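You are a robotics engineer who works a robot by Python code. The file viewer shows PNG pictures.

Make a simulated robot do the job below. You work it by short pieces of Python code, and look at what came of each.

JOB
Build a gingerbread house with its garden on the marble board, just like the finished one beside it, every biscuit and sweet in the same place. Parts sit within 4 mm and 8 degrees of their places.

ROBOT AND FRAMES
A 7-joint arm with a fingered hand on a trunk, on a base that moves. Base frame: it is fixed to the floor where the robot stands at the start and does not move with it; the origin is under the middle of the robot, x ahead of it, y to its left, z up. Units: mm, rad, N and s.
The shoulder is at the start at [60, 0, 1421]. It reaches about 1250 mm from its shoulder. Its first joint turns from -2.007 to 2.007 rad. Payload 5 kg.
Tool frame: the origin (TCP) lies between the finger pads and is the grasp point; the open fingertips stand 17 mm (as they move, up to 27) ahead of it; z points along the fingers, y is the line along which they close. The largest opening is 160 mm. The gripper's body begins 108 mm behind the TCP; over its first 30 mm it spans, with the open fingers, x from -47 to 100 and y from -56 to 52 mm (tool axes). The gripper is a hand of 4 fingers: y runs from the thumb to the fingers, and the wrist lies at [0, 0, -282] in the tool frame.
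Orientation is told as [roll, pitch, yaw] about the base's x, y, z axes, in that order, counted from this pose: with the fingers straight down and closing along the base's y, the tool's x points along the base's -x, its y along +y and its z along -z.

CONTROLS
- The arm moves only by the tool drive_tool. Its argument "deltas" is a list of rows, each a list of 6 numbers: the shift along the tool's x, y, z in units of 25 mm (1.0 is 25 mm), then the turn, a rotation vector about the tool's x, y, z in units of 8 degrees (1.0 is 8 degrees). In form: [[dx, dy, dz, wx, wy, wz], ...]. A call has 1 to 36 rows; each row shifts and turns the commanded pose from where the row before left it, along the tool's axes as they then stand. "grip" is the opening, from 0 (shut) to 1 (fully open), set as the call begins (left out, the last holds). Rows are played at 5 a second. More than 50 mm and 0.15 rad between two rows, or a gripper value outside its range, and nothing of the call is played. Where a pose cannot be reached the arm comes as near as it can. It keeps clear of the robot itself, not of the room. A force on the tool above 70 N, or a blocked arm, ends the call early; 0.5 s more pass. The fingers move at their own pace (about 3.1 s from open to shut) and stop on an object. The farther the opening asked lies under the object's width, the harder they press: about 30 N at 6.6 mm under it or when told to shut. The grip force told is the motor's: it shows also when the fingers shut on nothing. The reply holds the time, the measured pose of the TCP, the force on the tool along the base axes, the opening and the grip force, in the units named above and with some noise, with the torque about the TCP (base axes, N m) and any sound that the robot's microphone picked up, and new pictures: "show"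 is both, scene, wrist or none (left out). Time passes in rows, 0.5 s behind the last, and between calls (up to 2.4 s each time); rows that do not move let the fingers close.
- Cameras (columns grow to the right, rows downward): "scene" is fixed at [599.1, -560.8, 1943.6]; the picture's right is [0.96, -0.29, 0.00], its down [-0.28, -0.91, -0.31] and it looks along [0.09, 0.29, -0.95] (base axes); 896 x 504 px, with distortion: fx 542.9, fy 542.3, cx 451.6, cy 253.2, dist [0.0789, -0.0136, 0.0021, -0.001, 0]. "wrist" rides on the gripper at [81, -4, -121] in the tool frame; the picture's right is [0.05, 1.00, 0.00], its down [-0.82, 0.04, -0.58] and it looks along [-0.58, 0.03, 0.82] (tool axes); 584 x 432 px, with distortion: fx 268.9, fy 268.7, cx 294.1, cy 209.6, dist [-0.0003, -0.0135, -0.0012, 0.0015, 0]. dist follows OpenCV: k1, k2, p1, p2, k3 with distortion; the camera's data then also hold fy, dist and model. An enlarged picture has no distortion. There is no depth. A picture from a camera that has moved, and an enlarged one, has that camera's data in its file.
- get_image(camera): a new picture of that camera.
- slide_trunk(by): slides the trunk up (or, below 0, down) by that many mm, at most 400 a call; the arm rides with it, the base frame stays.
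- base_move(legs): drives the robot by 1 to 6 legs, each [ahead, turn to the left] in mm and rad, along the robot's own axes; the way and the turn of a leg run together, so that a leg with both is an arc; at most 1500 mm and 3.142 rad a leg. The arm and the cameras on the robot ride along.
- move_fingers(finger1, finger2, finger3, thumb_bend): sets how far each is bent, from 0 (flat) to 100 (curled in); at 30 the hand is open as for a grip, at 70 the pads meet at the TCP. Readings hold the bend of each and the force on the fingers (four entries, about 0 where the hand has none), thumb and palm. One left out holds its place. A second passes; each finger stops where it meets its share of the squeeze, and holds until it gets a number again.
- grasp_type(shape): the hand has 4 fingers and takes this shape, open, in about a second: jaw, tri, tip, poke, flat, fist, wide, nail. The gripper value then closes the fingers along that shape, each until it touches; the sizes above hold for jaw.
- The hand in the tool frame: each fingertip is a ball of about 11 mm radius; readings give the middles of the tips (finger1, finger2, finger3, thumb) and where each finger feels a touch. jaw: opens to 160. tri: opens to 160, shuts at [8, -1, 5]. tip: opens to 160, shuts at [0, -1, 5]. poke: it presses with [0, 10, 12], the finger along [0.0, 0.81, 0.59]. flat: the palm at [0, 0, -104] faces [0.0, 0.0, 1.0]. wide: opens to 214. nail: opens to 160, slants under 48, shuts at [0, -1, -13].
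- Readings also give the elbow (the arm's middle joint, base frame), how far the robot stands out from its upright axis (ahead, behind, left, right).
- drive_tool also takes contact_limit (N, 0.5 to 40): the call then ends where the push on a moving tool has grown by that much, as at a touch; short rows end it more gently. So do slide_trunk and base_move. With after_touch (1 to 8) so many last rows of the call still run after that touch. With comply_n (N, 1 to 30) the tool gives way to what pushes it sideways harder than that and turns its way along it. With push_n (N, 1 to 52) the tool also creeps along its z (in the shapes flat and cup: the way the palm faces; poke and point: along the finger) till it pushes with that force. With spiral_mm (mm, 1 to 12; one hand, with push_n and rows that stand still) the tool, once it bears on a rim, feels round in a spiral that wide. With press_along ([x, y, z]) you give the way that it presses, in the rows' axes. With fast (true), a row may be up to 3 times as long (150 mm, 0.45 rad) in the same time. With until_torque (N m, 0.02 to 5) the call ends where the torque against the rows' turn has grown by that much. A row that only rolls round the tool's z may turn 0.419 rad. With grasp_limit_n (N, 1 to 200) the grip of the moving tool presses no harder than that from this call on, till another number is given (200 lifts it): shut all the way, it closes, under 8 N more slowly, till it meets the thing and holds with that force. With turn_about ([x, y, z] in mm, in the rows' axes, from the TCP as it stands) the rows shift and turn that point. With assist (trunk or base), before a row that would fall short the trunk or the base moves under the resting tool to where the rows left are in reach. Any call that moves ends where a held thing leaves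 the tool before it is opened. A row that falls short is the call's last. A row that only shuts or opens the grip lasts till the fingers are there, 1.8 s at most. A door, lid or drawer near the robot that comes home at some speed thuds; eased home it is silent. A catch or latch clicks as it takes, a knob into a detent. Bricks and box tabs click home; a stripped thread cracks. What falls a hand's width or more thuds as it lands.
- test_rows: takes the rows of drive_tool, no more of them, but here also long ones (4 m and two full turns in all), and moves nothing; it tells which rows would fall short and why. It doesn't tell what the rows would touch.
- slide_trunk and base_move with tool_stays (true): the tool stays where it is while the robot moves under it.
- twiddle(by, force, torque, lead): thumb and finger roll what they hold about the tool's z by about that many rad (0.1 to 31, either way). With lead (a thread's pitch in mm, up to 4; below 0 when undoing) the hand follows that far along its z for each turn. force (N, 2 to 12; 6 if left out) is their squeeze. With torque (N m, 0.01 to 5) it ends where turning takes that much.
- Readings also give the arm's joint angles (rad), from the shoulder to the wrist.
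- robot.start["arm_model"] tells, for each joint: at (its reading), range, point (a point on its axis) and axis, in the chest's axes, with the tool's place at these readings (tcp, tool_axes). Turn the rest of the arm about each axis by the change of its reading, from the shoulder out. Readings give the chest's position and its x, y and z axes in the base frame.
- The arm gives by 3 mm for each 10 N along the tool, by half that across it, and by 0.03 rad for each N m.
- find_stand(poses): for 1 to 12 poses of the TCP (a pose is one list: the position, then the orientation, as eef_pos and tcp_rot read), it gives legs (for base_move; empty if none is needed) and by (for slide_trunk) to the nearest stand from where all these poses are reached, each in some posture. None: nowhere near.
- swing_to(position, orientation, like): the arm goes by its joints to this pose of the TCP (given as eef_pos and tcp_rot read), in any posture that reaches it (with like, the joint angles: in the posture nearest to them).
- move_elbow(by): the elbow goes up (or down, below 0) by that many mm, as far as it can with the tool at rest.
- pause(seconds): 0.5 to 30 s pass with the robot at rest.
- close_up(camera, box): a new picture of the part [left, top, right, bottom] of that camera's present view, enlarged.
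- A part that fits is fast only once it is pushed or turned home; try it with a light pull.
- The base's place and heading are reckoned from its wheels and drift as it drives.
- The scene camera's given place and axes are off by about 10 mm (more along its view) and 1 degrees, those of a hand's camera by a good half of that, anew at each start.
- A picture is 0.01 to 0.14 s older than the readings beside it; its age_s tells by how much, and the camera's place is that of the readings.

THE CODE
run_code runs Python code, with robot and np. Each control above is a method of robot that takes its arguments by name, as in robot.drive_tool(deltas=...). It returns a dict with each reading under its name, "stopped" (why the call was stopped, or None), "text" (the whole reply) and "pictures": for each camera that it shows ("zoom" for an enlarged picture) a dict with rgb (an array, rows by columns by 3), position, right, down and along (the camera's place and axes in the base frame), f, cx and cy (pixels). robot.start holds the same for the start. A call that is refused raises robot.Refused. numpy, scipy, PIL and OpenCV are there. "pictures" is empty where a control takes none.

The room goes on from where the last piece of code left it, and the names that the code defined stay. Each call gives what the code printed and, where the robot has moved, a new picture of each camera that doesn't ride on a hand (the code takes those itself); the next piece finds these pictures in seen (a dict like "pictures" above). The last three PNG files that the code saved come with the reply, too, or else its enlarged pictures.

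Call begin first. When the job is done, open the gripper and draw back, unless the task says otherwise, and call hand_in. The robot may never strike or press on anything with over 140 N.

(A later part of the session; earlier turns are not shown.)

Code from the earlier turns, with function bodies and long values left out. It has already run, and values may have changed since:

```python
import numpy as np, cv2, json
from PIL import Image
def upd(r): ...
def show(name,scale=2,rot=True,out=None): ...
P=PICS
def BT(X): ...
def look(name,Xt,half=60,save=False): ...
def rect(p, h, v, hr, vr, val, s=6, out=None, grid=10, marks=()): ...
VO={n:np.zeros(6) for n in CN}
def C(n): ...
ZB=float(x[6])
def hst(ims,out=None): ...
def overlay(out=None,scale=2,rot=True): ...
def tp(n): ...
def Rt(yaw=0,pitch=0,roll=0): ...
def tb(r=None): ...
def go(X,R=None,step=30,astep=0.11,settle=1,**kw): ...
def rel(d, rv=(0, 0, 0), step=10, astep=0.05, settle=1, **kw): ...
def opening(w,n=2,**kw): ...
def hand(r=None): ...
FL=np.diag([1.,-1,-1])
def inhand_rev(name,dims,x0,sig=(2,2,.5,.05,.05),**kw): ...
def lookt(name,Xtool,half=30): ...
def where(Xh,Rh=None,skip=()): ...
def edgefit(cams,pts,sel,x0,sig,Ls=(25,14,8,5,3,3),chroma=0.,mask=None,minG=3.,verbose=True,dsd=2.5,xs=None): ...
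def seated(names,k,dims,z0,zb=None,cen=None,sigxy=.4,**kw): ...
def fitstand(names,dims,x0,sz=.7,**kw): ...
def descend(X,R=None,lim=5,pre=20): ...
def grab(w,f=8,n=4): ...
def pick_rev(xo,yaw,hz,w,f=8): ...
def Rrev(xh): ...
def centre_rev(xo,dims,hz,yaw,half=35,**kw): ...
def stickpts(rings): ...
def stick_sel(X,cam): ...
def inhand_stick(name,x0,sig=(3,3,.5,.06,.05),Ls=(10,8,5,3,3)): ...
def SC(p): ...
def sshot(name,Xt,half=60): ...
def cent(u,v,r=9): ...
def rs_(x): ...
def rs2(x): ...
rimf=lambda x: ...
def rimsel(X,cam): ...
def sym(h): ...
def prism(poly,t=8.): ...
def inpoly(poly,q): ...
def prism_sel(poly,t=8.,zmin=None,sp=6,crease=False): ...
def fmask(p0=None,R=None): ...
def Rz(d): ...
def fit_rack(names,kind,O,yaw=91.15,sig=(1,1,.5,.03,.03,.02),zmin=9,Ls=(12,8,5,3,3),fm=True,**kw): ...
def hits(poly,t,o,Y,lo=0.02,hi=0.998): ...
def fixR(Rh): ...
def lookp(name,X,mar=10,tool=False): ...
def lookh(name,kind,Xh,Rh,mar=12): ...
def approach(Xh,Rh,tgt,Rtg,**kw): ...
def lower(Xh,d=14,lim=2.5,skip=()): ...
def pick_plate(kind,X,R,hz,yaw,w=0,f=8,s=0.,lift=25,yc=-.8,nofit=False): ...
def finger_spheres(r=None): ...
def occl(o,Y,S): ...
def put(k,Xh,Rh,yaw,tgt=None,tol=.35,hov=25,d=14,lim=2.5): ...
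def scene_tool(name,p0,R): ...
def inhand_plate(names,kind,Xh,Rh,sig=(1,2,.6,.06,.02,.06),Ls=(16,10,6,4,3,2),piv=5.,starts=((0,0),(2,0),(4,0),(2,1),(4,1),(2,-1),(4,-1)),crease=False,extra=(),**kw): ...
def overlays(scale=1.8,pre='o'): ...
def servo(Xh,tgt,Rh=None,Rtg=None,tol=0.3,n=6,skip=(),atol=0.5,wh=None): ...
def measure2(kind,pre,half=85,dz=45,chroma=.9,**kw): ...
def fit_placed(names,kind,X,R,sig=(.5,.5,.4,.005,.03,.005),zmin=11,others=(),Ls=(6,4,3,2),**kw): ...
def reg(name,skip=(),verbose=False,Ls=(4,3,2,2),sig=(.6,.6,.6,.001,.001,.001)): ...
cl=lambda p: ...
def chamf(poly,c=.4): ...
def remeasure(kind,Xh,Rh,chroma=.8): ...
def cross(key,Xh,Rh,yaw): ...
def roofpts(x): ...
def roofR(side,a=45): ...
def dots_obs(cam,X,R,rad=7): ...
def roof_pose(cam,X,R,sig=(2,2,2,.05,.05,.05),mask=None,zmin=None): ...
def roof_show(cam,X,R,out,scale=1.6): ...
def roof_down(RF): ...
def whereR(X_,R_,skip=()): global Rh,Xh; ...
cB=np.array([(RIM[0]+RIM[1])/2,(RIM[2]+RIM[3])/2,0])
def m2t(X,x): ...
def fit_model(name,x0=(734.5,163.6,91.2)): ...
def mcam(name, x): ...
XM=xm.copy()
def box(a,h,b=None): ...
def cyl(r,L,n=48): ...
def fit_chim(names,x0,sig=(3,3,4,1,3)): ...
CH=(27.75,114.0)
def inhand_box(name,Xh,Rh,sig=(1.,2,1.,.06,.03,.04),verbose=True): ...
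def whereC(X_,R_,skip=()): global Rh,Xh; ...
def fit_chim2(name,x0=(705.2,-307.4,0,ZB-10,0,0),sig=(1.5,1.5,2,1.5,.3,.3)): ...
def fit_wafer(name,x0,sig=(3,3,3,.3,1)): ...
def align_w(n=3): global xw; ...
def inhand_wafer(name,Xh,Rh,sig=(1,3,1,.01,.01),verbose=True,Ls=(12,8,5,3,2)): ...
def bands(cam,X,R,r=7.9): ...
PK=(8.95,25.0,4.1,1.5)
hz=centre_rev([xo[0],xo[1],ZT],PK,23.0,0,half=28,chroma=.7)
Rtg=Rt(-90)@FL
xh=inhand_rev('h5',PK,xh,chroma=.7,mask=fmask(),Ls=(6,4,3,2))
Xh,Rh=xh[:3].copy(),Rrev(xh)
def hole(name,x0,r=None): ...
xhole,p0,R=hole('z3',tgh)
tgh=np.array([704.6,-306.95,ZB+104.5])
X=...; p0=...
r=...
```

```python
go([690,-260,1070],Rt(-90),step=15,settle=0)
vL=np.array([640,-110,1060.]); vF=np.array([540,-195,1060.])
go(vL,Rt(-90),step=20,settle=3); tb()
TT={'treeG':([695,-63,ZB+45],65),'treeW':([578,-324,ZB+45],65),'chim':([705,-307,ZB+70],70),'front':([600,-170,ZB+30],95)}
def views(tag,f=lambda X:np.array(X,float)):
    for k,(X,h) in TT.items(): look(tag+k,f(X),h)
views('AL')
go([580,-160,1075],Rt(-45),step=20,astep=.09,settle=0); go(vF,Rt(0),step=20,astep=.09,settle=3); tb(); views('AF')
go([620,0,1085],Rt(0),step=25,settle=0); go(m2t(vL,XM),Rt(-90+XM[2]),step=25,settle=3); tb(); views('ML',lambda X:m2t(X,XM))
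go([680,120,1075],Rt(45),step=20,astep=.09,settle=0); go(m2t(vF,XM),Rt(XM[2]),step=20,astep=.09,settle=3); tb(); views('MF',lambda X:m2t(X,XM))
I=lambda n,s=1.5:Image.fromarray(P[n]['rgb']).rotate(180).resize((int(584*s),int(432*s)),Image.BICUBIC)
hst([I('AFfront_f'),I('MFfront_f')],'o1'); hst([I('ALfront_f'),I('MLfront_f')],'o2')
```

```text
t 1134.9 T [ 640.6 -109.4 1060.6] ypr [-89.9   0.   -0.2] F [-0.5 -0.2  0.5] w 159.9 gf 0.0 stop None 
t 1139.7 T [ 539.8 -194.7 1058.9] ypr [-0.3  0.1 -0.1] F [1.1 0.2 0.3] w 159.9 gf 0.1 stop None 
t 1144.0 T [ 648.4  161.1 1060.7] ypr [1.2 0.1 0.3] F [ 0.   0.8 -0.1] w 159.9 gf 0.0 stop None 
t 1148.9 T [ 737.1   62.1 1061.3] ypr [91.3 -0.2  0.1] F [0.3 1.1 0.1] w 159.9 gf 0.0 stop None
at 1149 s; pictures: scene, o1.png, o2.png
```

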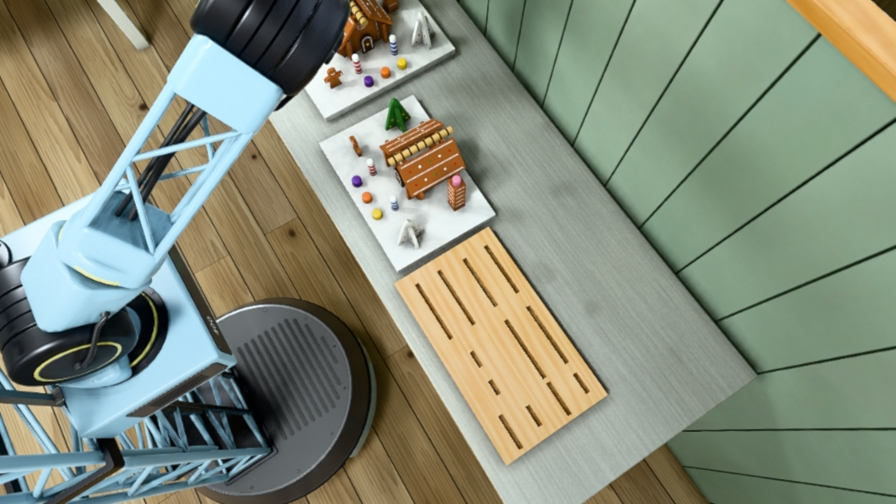

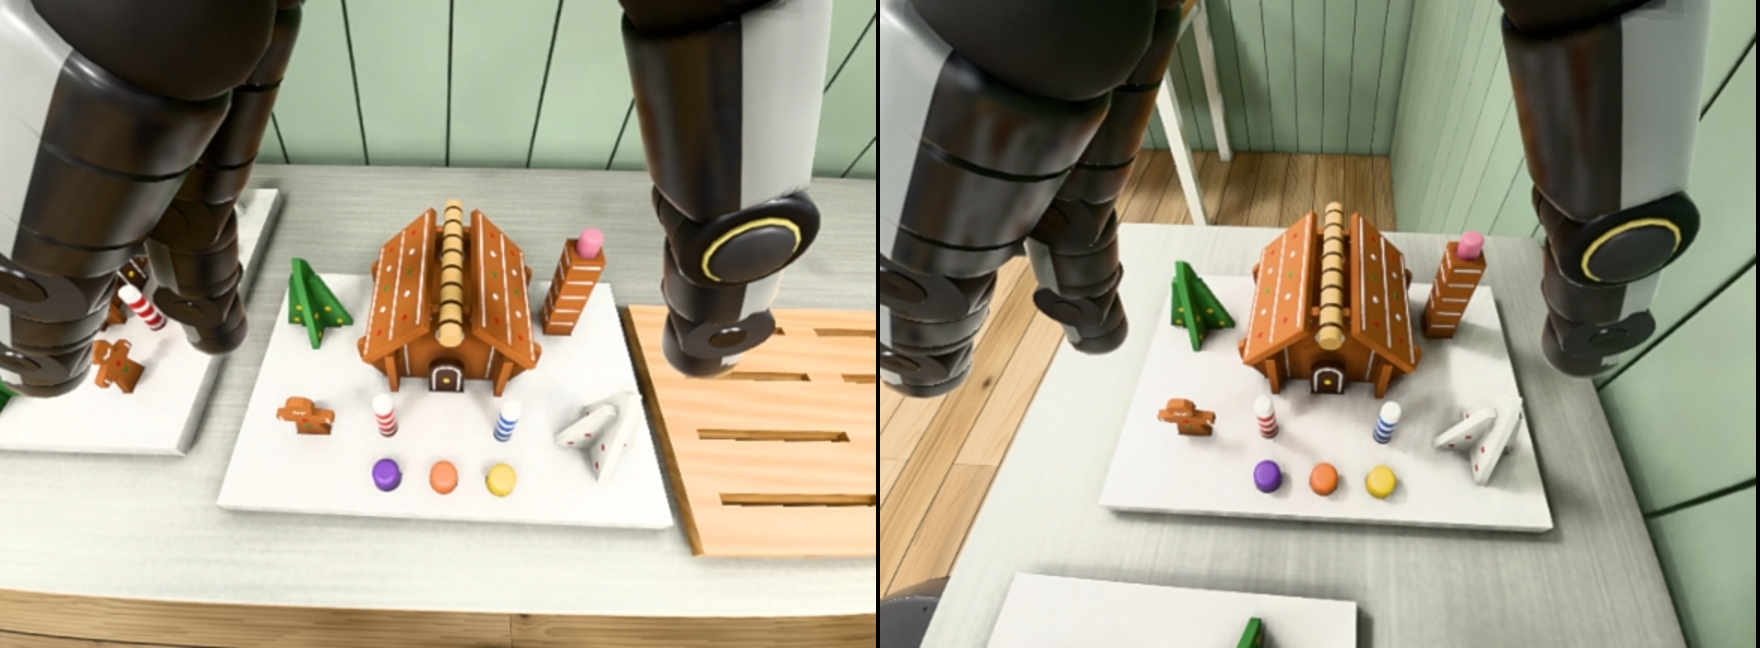

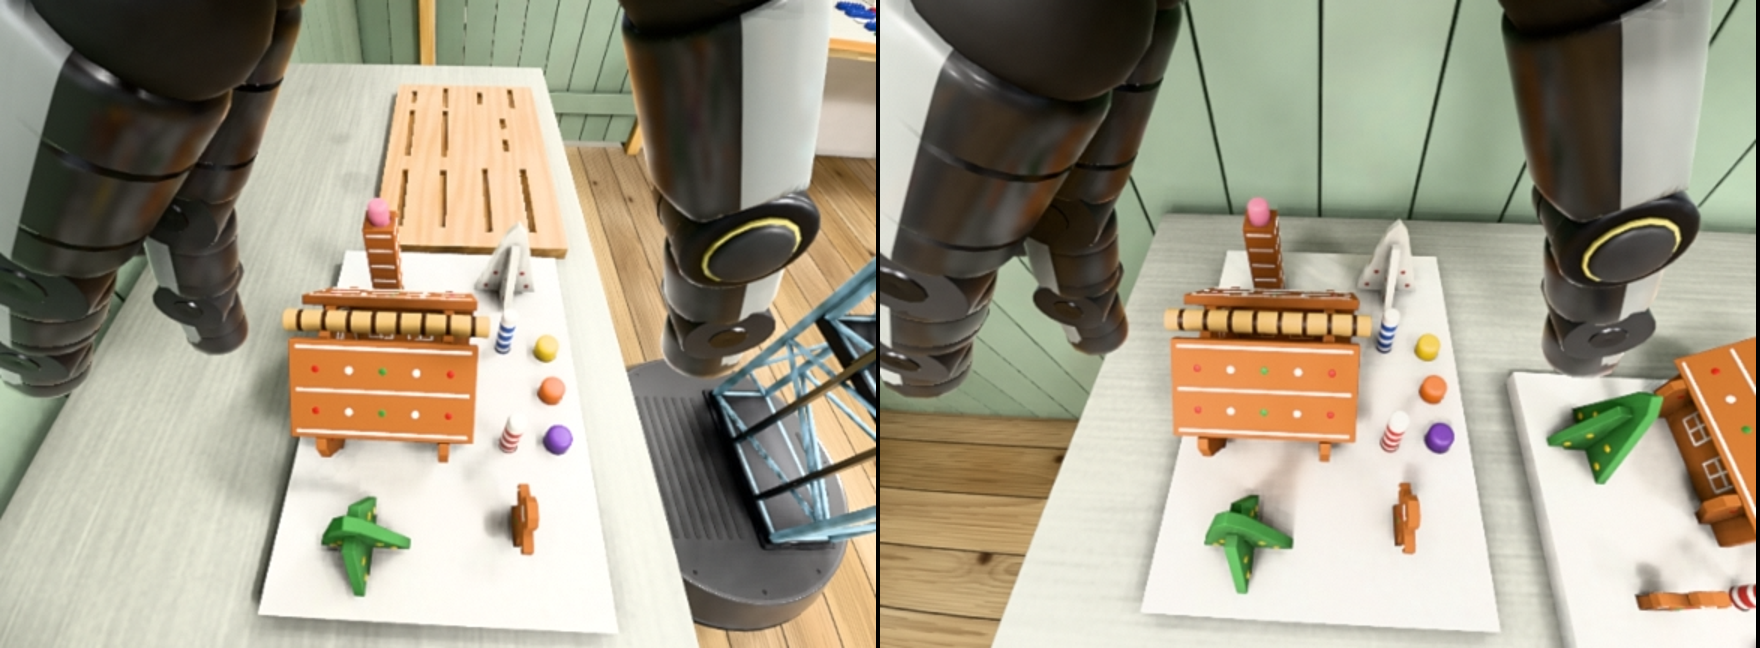

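```python
def pair(tagA,tagM,k):
    xa=fit_model(tagA+k+'_f',(cB[0],cB[1],0)); xm=fit_model(tagM+k+'_f',XM)
    return mcam(tagA+k,xa),mcam(tagM+k,xm)
a,m=pair('AF','MF','treeG'); r1=[rect(c,'v','z',(-15,-111),(ZB+110,ZB-5),695-4,s=4) for c in (a,m)]
a,m=pair('AL','ML','treeW'); r2=[rect(c,'u','z',(626,530),(ZB+110,ZB-5),-323.6+4,s=4) for c in (a,m)]
hst(r1+r2,'o1')
a,m=pair('AF','MF','treeW'); r1=[rect(c,'v','z',(-276,-372),(ZB+125,ZB-5),578.4-4,s=4) for c in (a,m)]
a,m=pair('AF','MF','chim'); r2=[rect(c,'v','z',(-260,-356),(ZB+140,ZB+10),705.2-14,s=4) for c in (a,m)]
hst(r1+r2,'o2')
a,m=pair('AF','MF','front'); r1=[rect(c,'v','u',(-50,-270),(690,520),ZB+15,s=4) for c in (a,m)]; hst(r1,'o3')
```

```text
fit [ 640.204 -196.208    0.081] sd [1.398 0.461 0.303] n 44 med 0.08 inl 1.0
fit [735.646 163.192  91.259] sd [0.702 1.529 0.391] n 40 med 0.11 inl 1.0
fit [ 639.977 -196.1      0.185] sd [0.409 0.242 0.138] n 105 med 0.11 inl 0.99
fit [735.33  162.742  91.235] sd [0.241 0.317 0.124] n 119 med 0.06 inl 1.0
fit [ 640.214 -196.221    0.075] sd [1.391 0.461 0.303] n 44 med 0.08 inl 1.0
fit [735.638 163.194  91.252] sd [0.701 1.525 0.391] n 40 med 0.12 inl 1.0
fit [ 640.216 -196.216    0.081] sd [1.391 0.46  0.302] n 44 med 0.08 inl 1.0
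fit [735.633 163.204  91.242] sd [0.557 1.511 0.343] n 48 med 0.13 inl 1.0
fit [ 640.215 -196.22     0.077] sd [1.388 0.45  0.295] n 45 med 0.08 inl 1.0
fit [735.621 163.24   91.239] sd [0.651 1.525 0.36 ] n 42 med 0.13 inl 1.0
at 1149 s; pictures: o1.png, o2.png, o3.png
```

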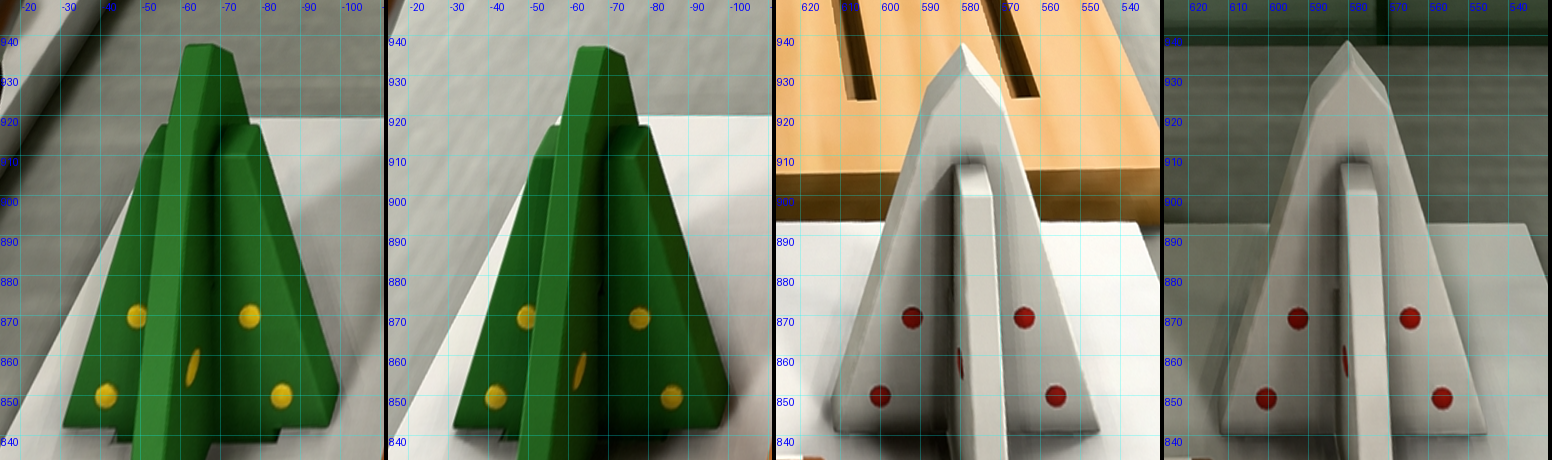

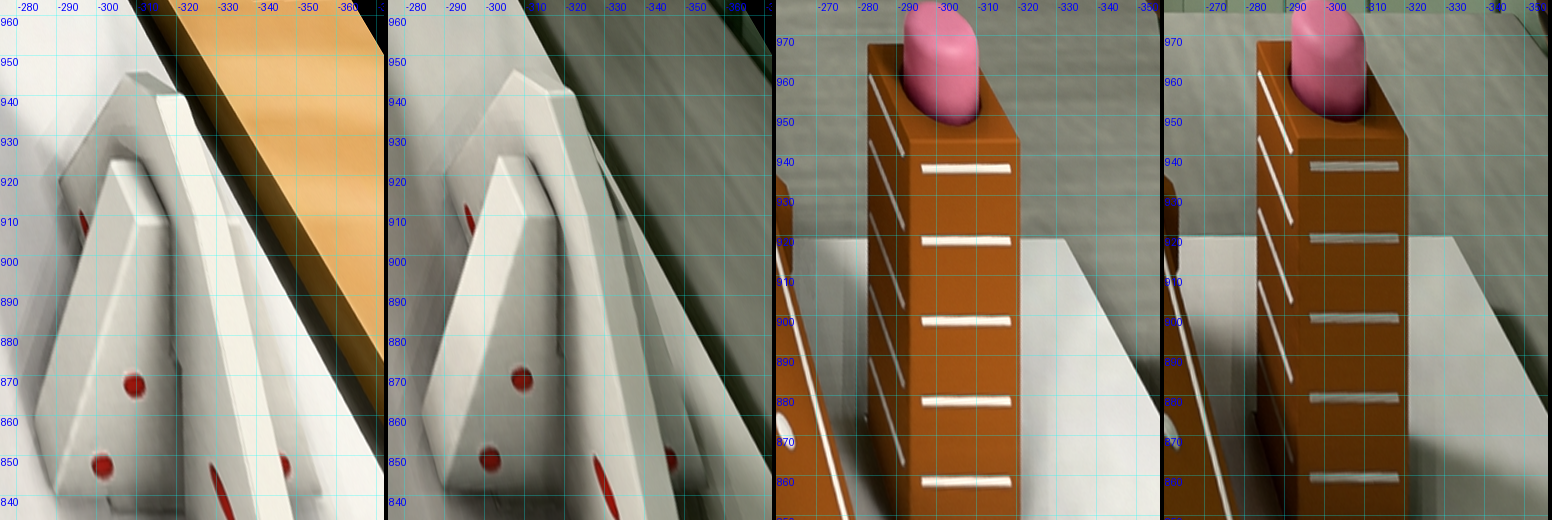

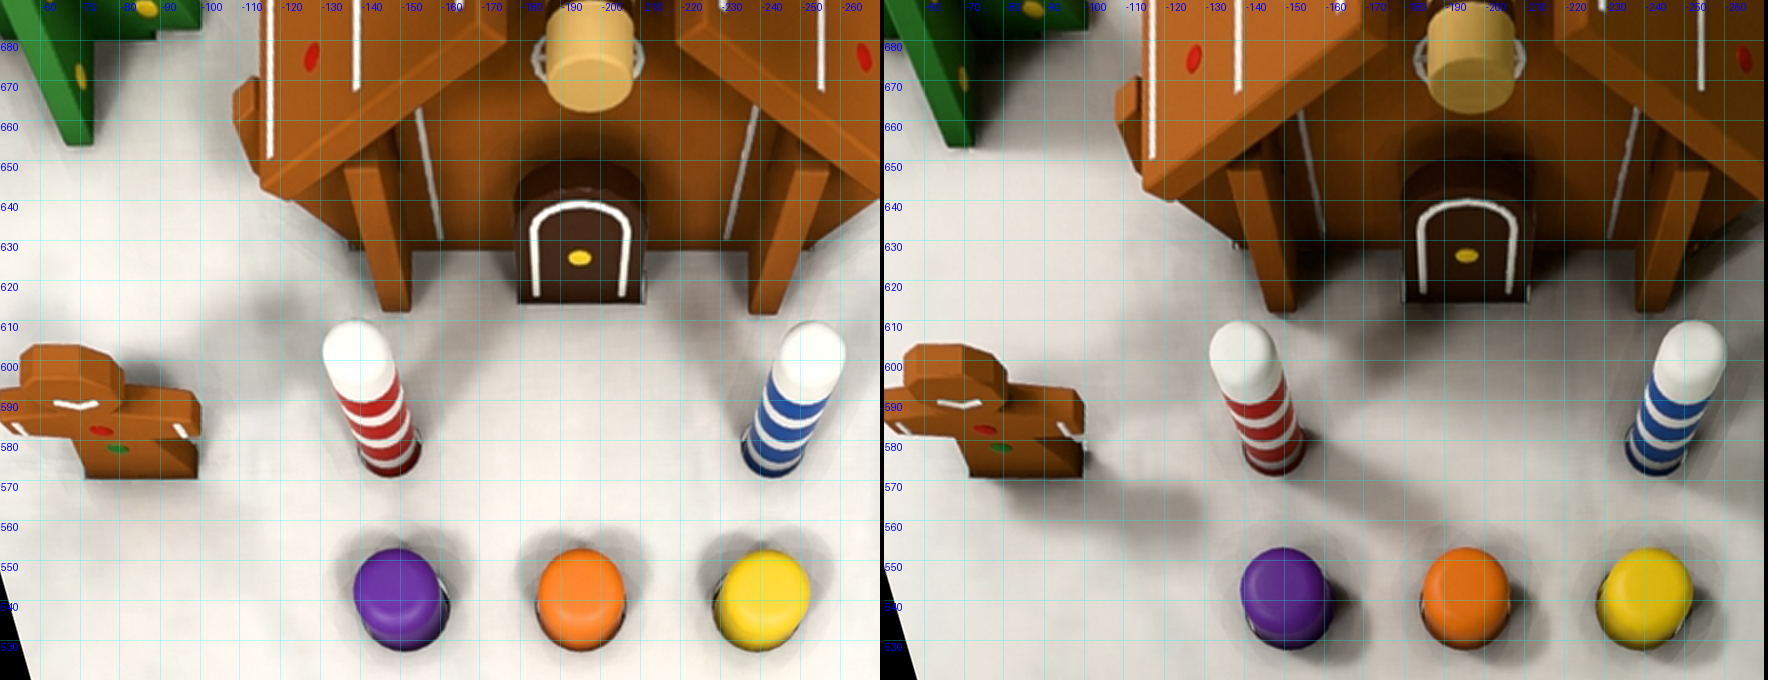

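```python
go([700,0,1120],Rt(70),step=20,astep=.09,settle=0)
go([620,-300,1160],Rt(0),step=25,astep=.09,settle=0)
go([520,-620,1180],Rt(-10),step=25,astep=.09,settle=3); tb()
r=upd(robot.pause(seconds=3)); tb(); hand()
sshot('s9',[690,-60,ZB+40],330); show('s9',out='o1',scale=1.5,rot=False)
```

```text
t 1156.9 T [ 519.3 -621.1 1181.4] ypr [-9.8  0.3  0.3] F [0.3 0.4 0.4] w 159.9 gf 0.1 stop None 
t 1159.9 T [ 519.4 -620.9 1181.4] ypr [-9.8  0.3  0.3] F [-0.5  0.8  0. ] w 159.9 gf 0.1 stop None 
   tips [[29.6, 124.3, -15.7], [-0.6, 91.1, 7.4], [-30.0, 125.2, -14.4], [-0.5, -93.5, 4.4]] touch None ff [0.1, 0.0, 0.1, 0.0, 0.1, 0.0]
at 1160 s; pictures: scene, o1.png
```

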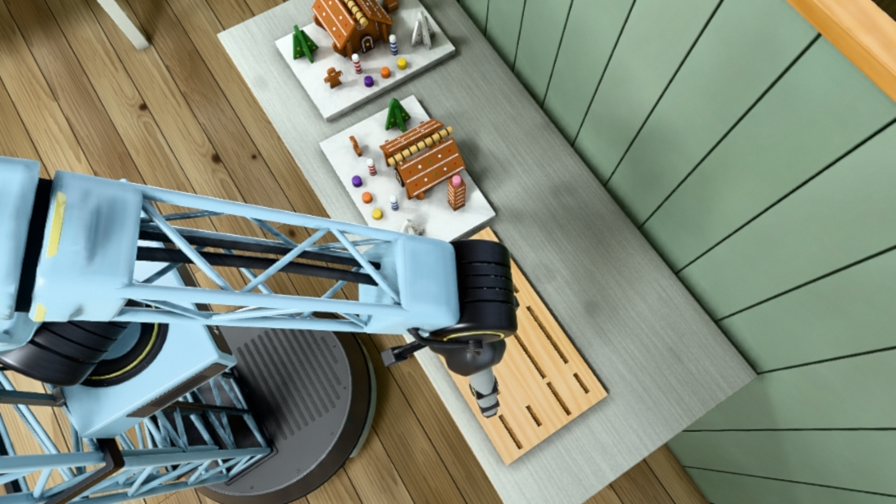

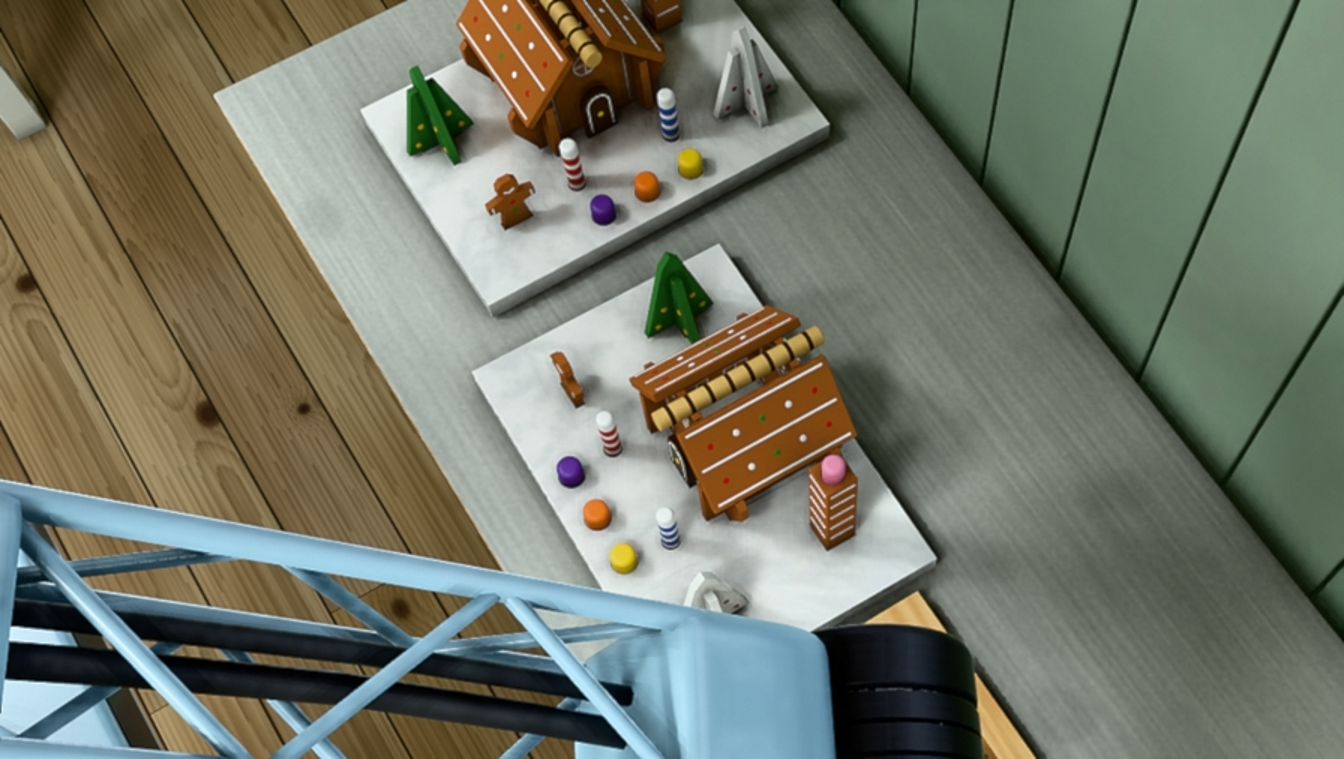

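Request:
hand_in()

```text
Handed in.
```

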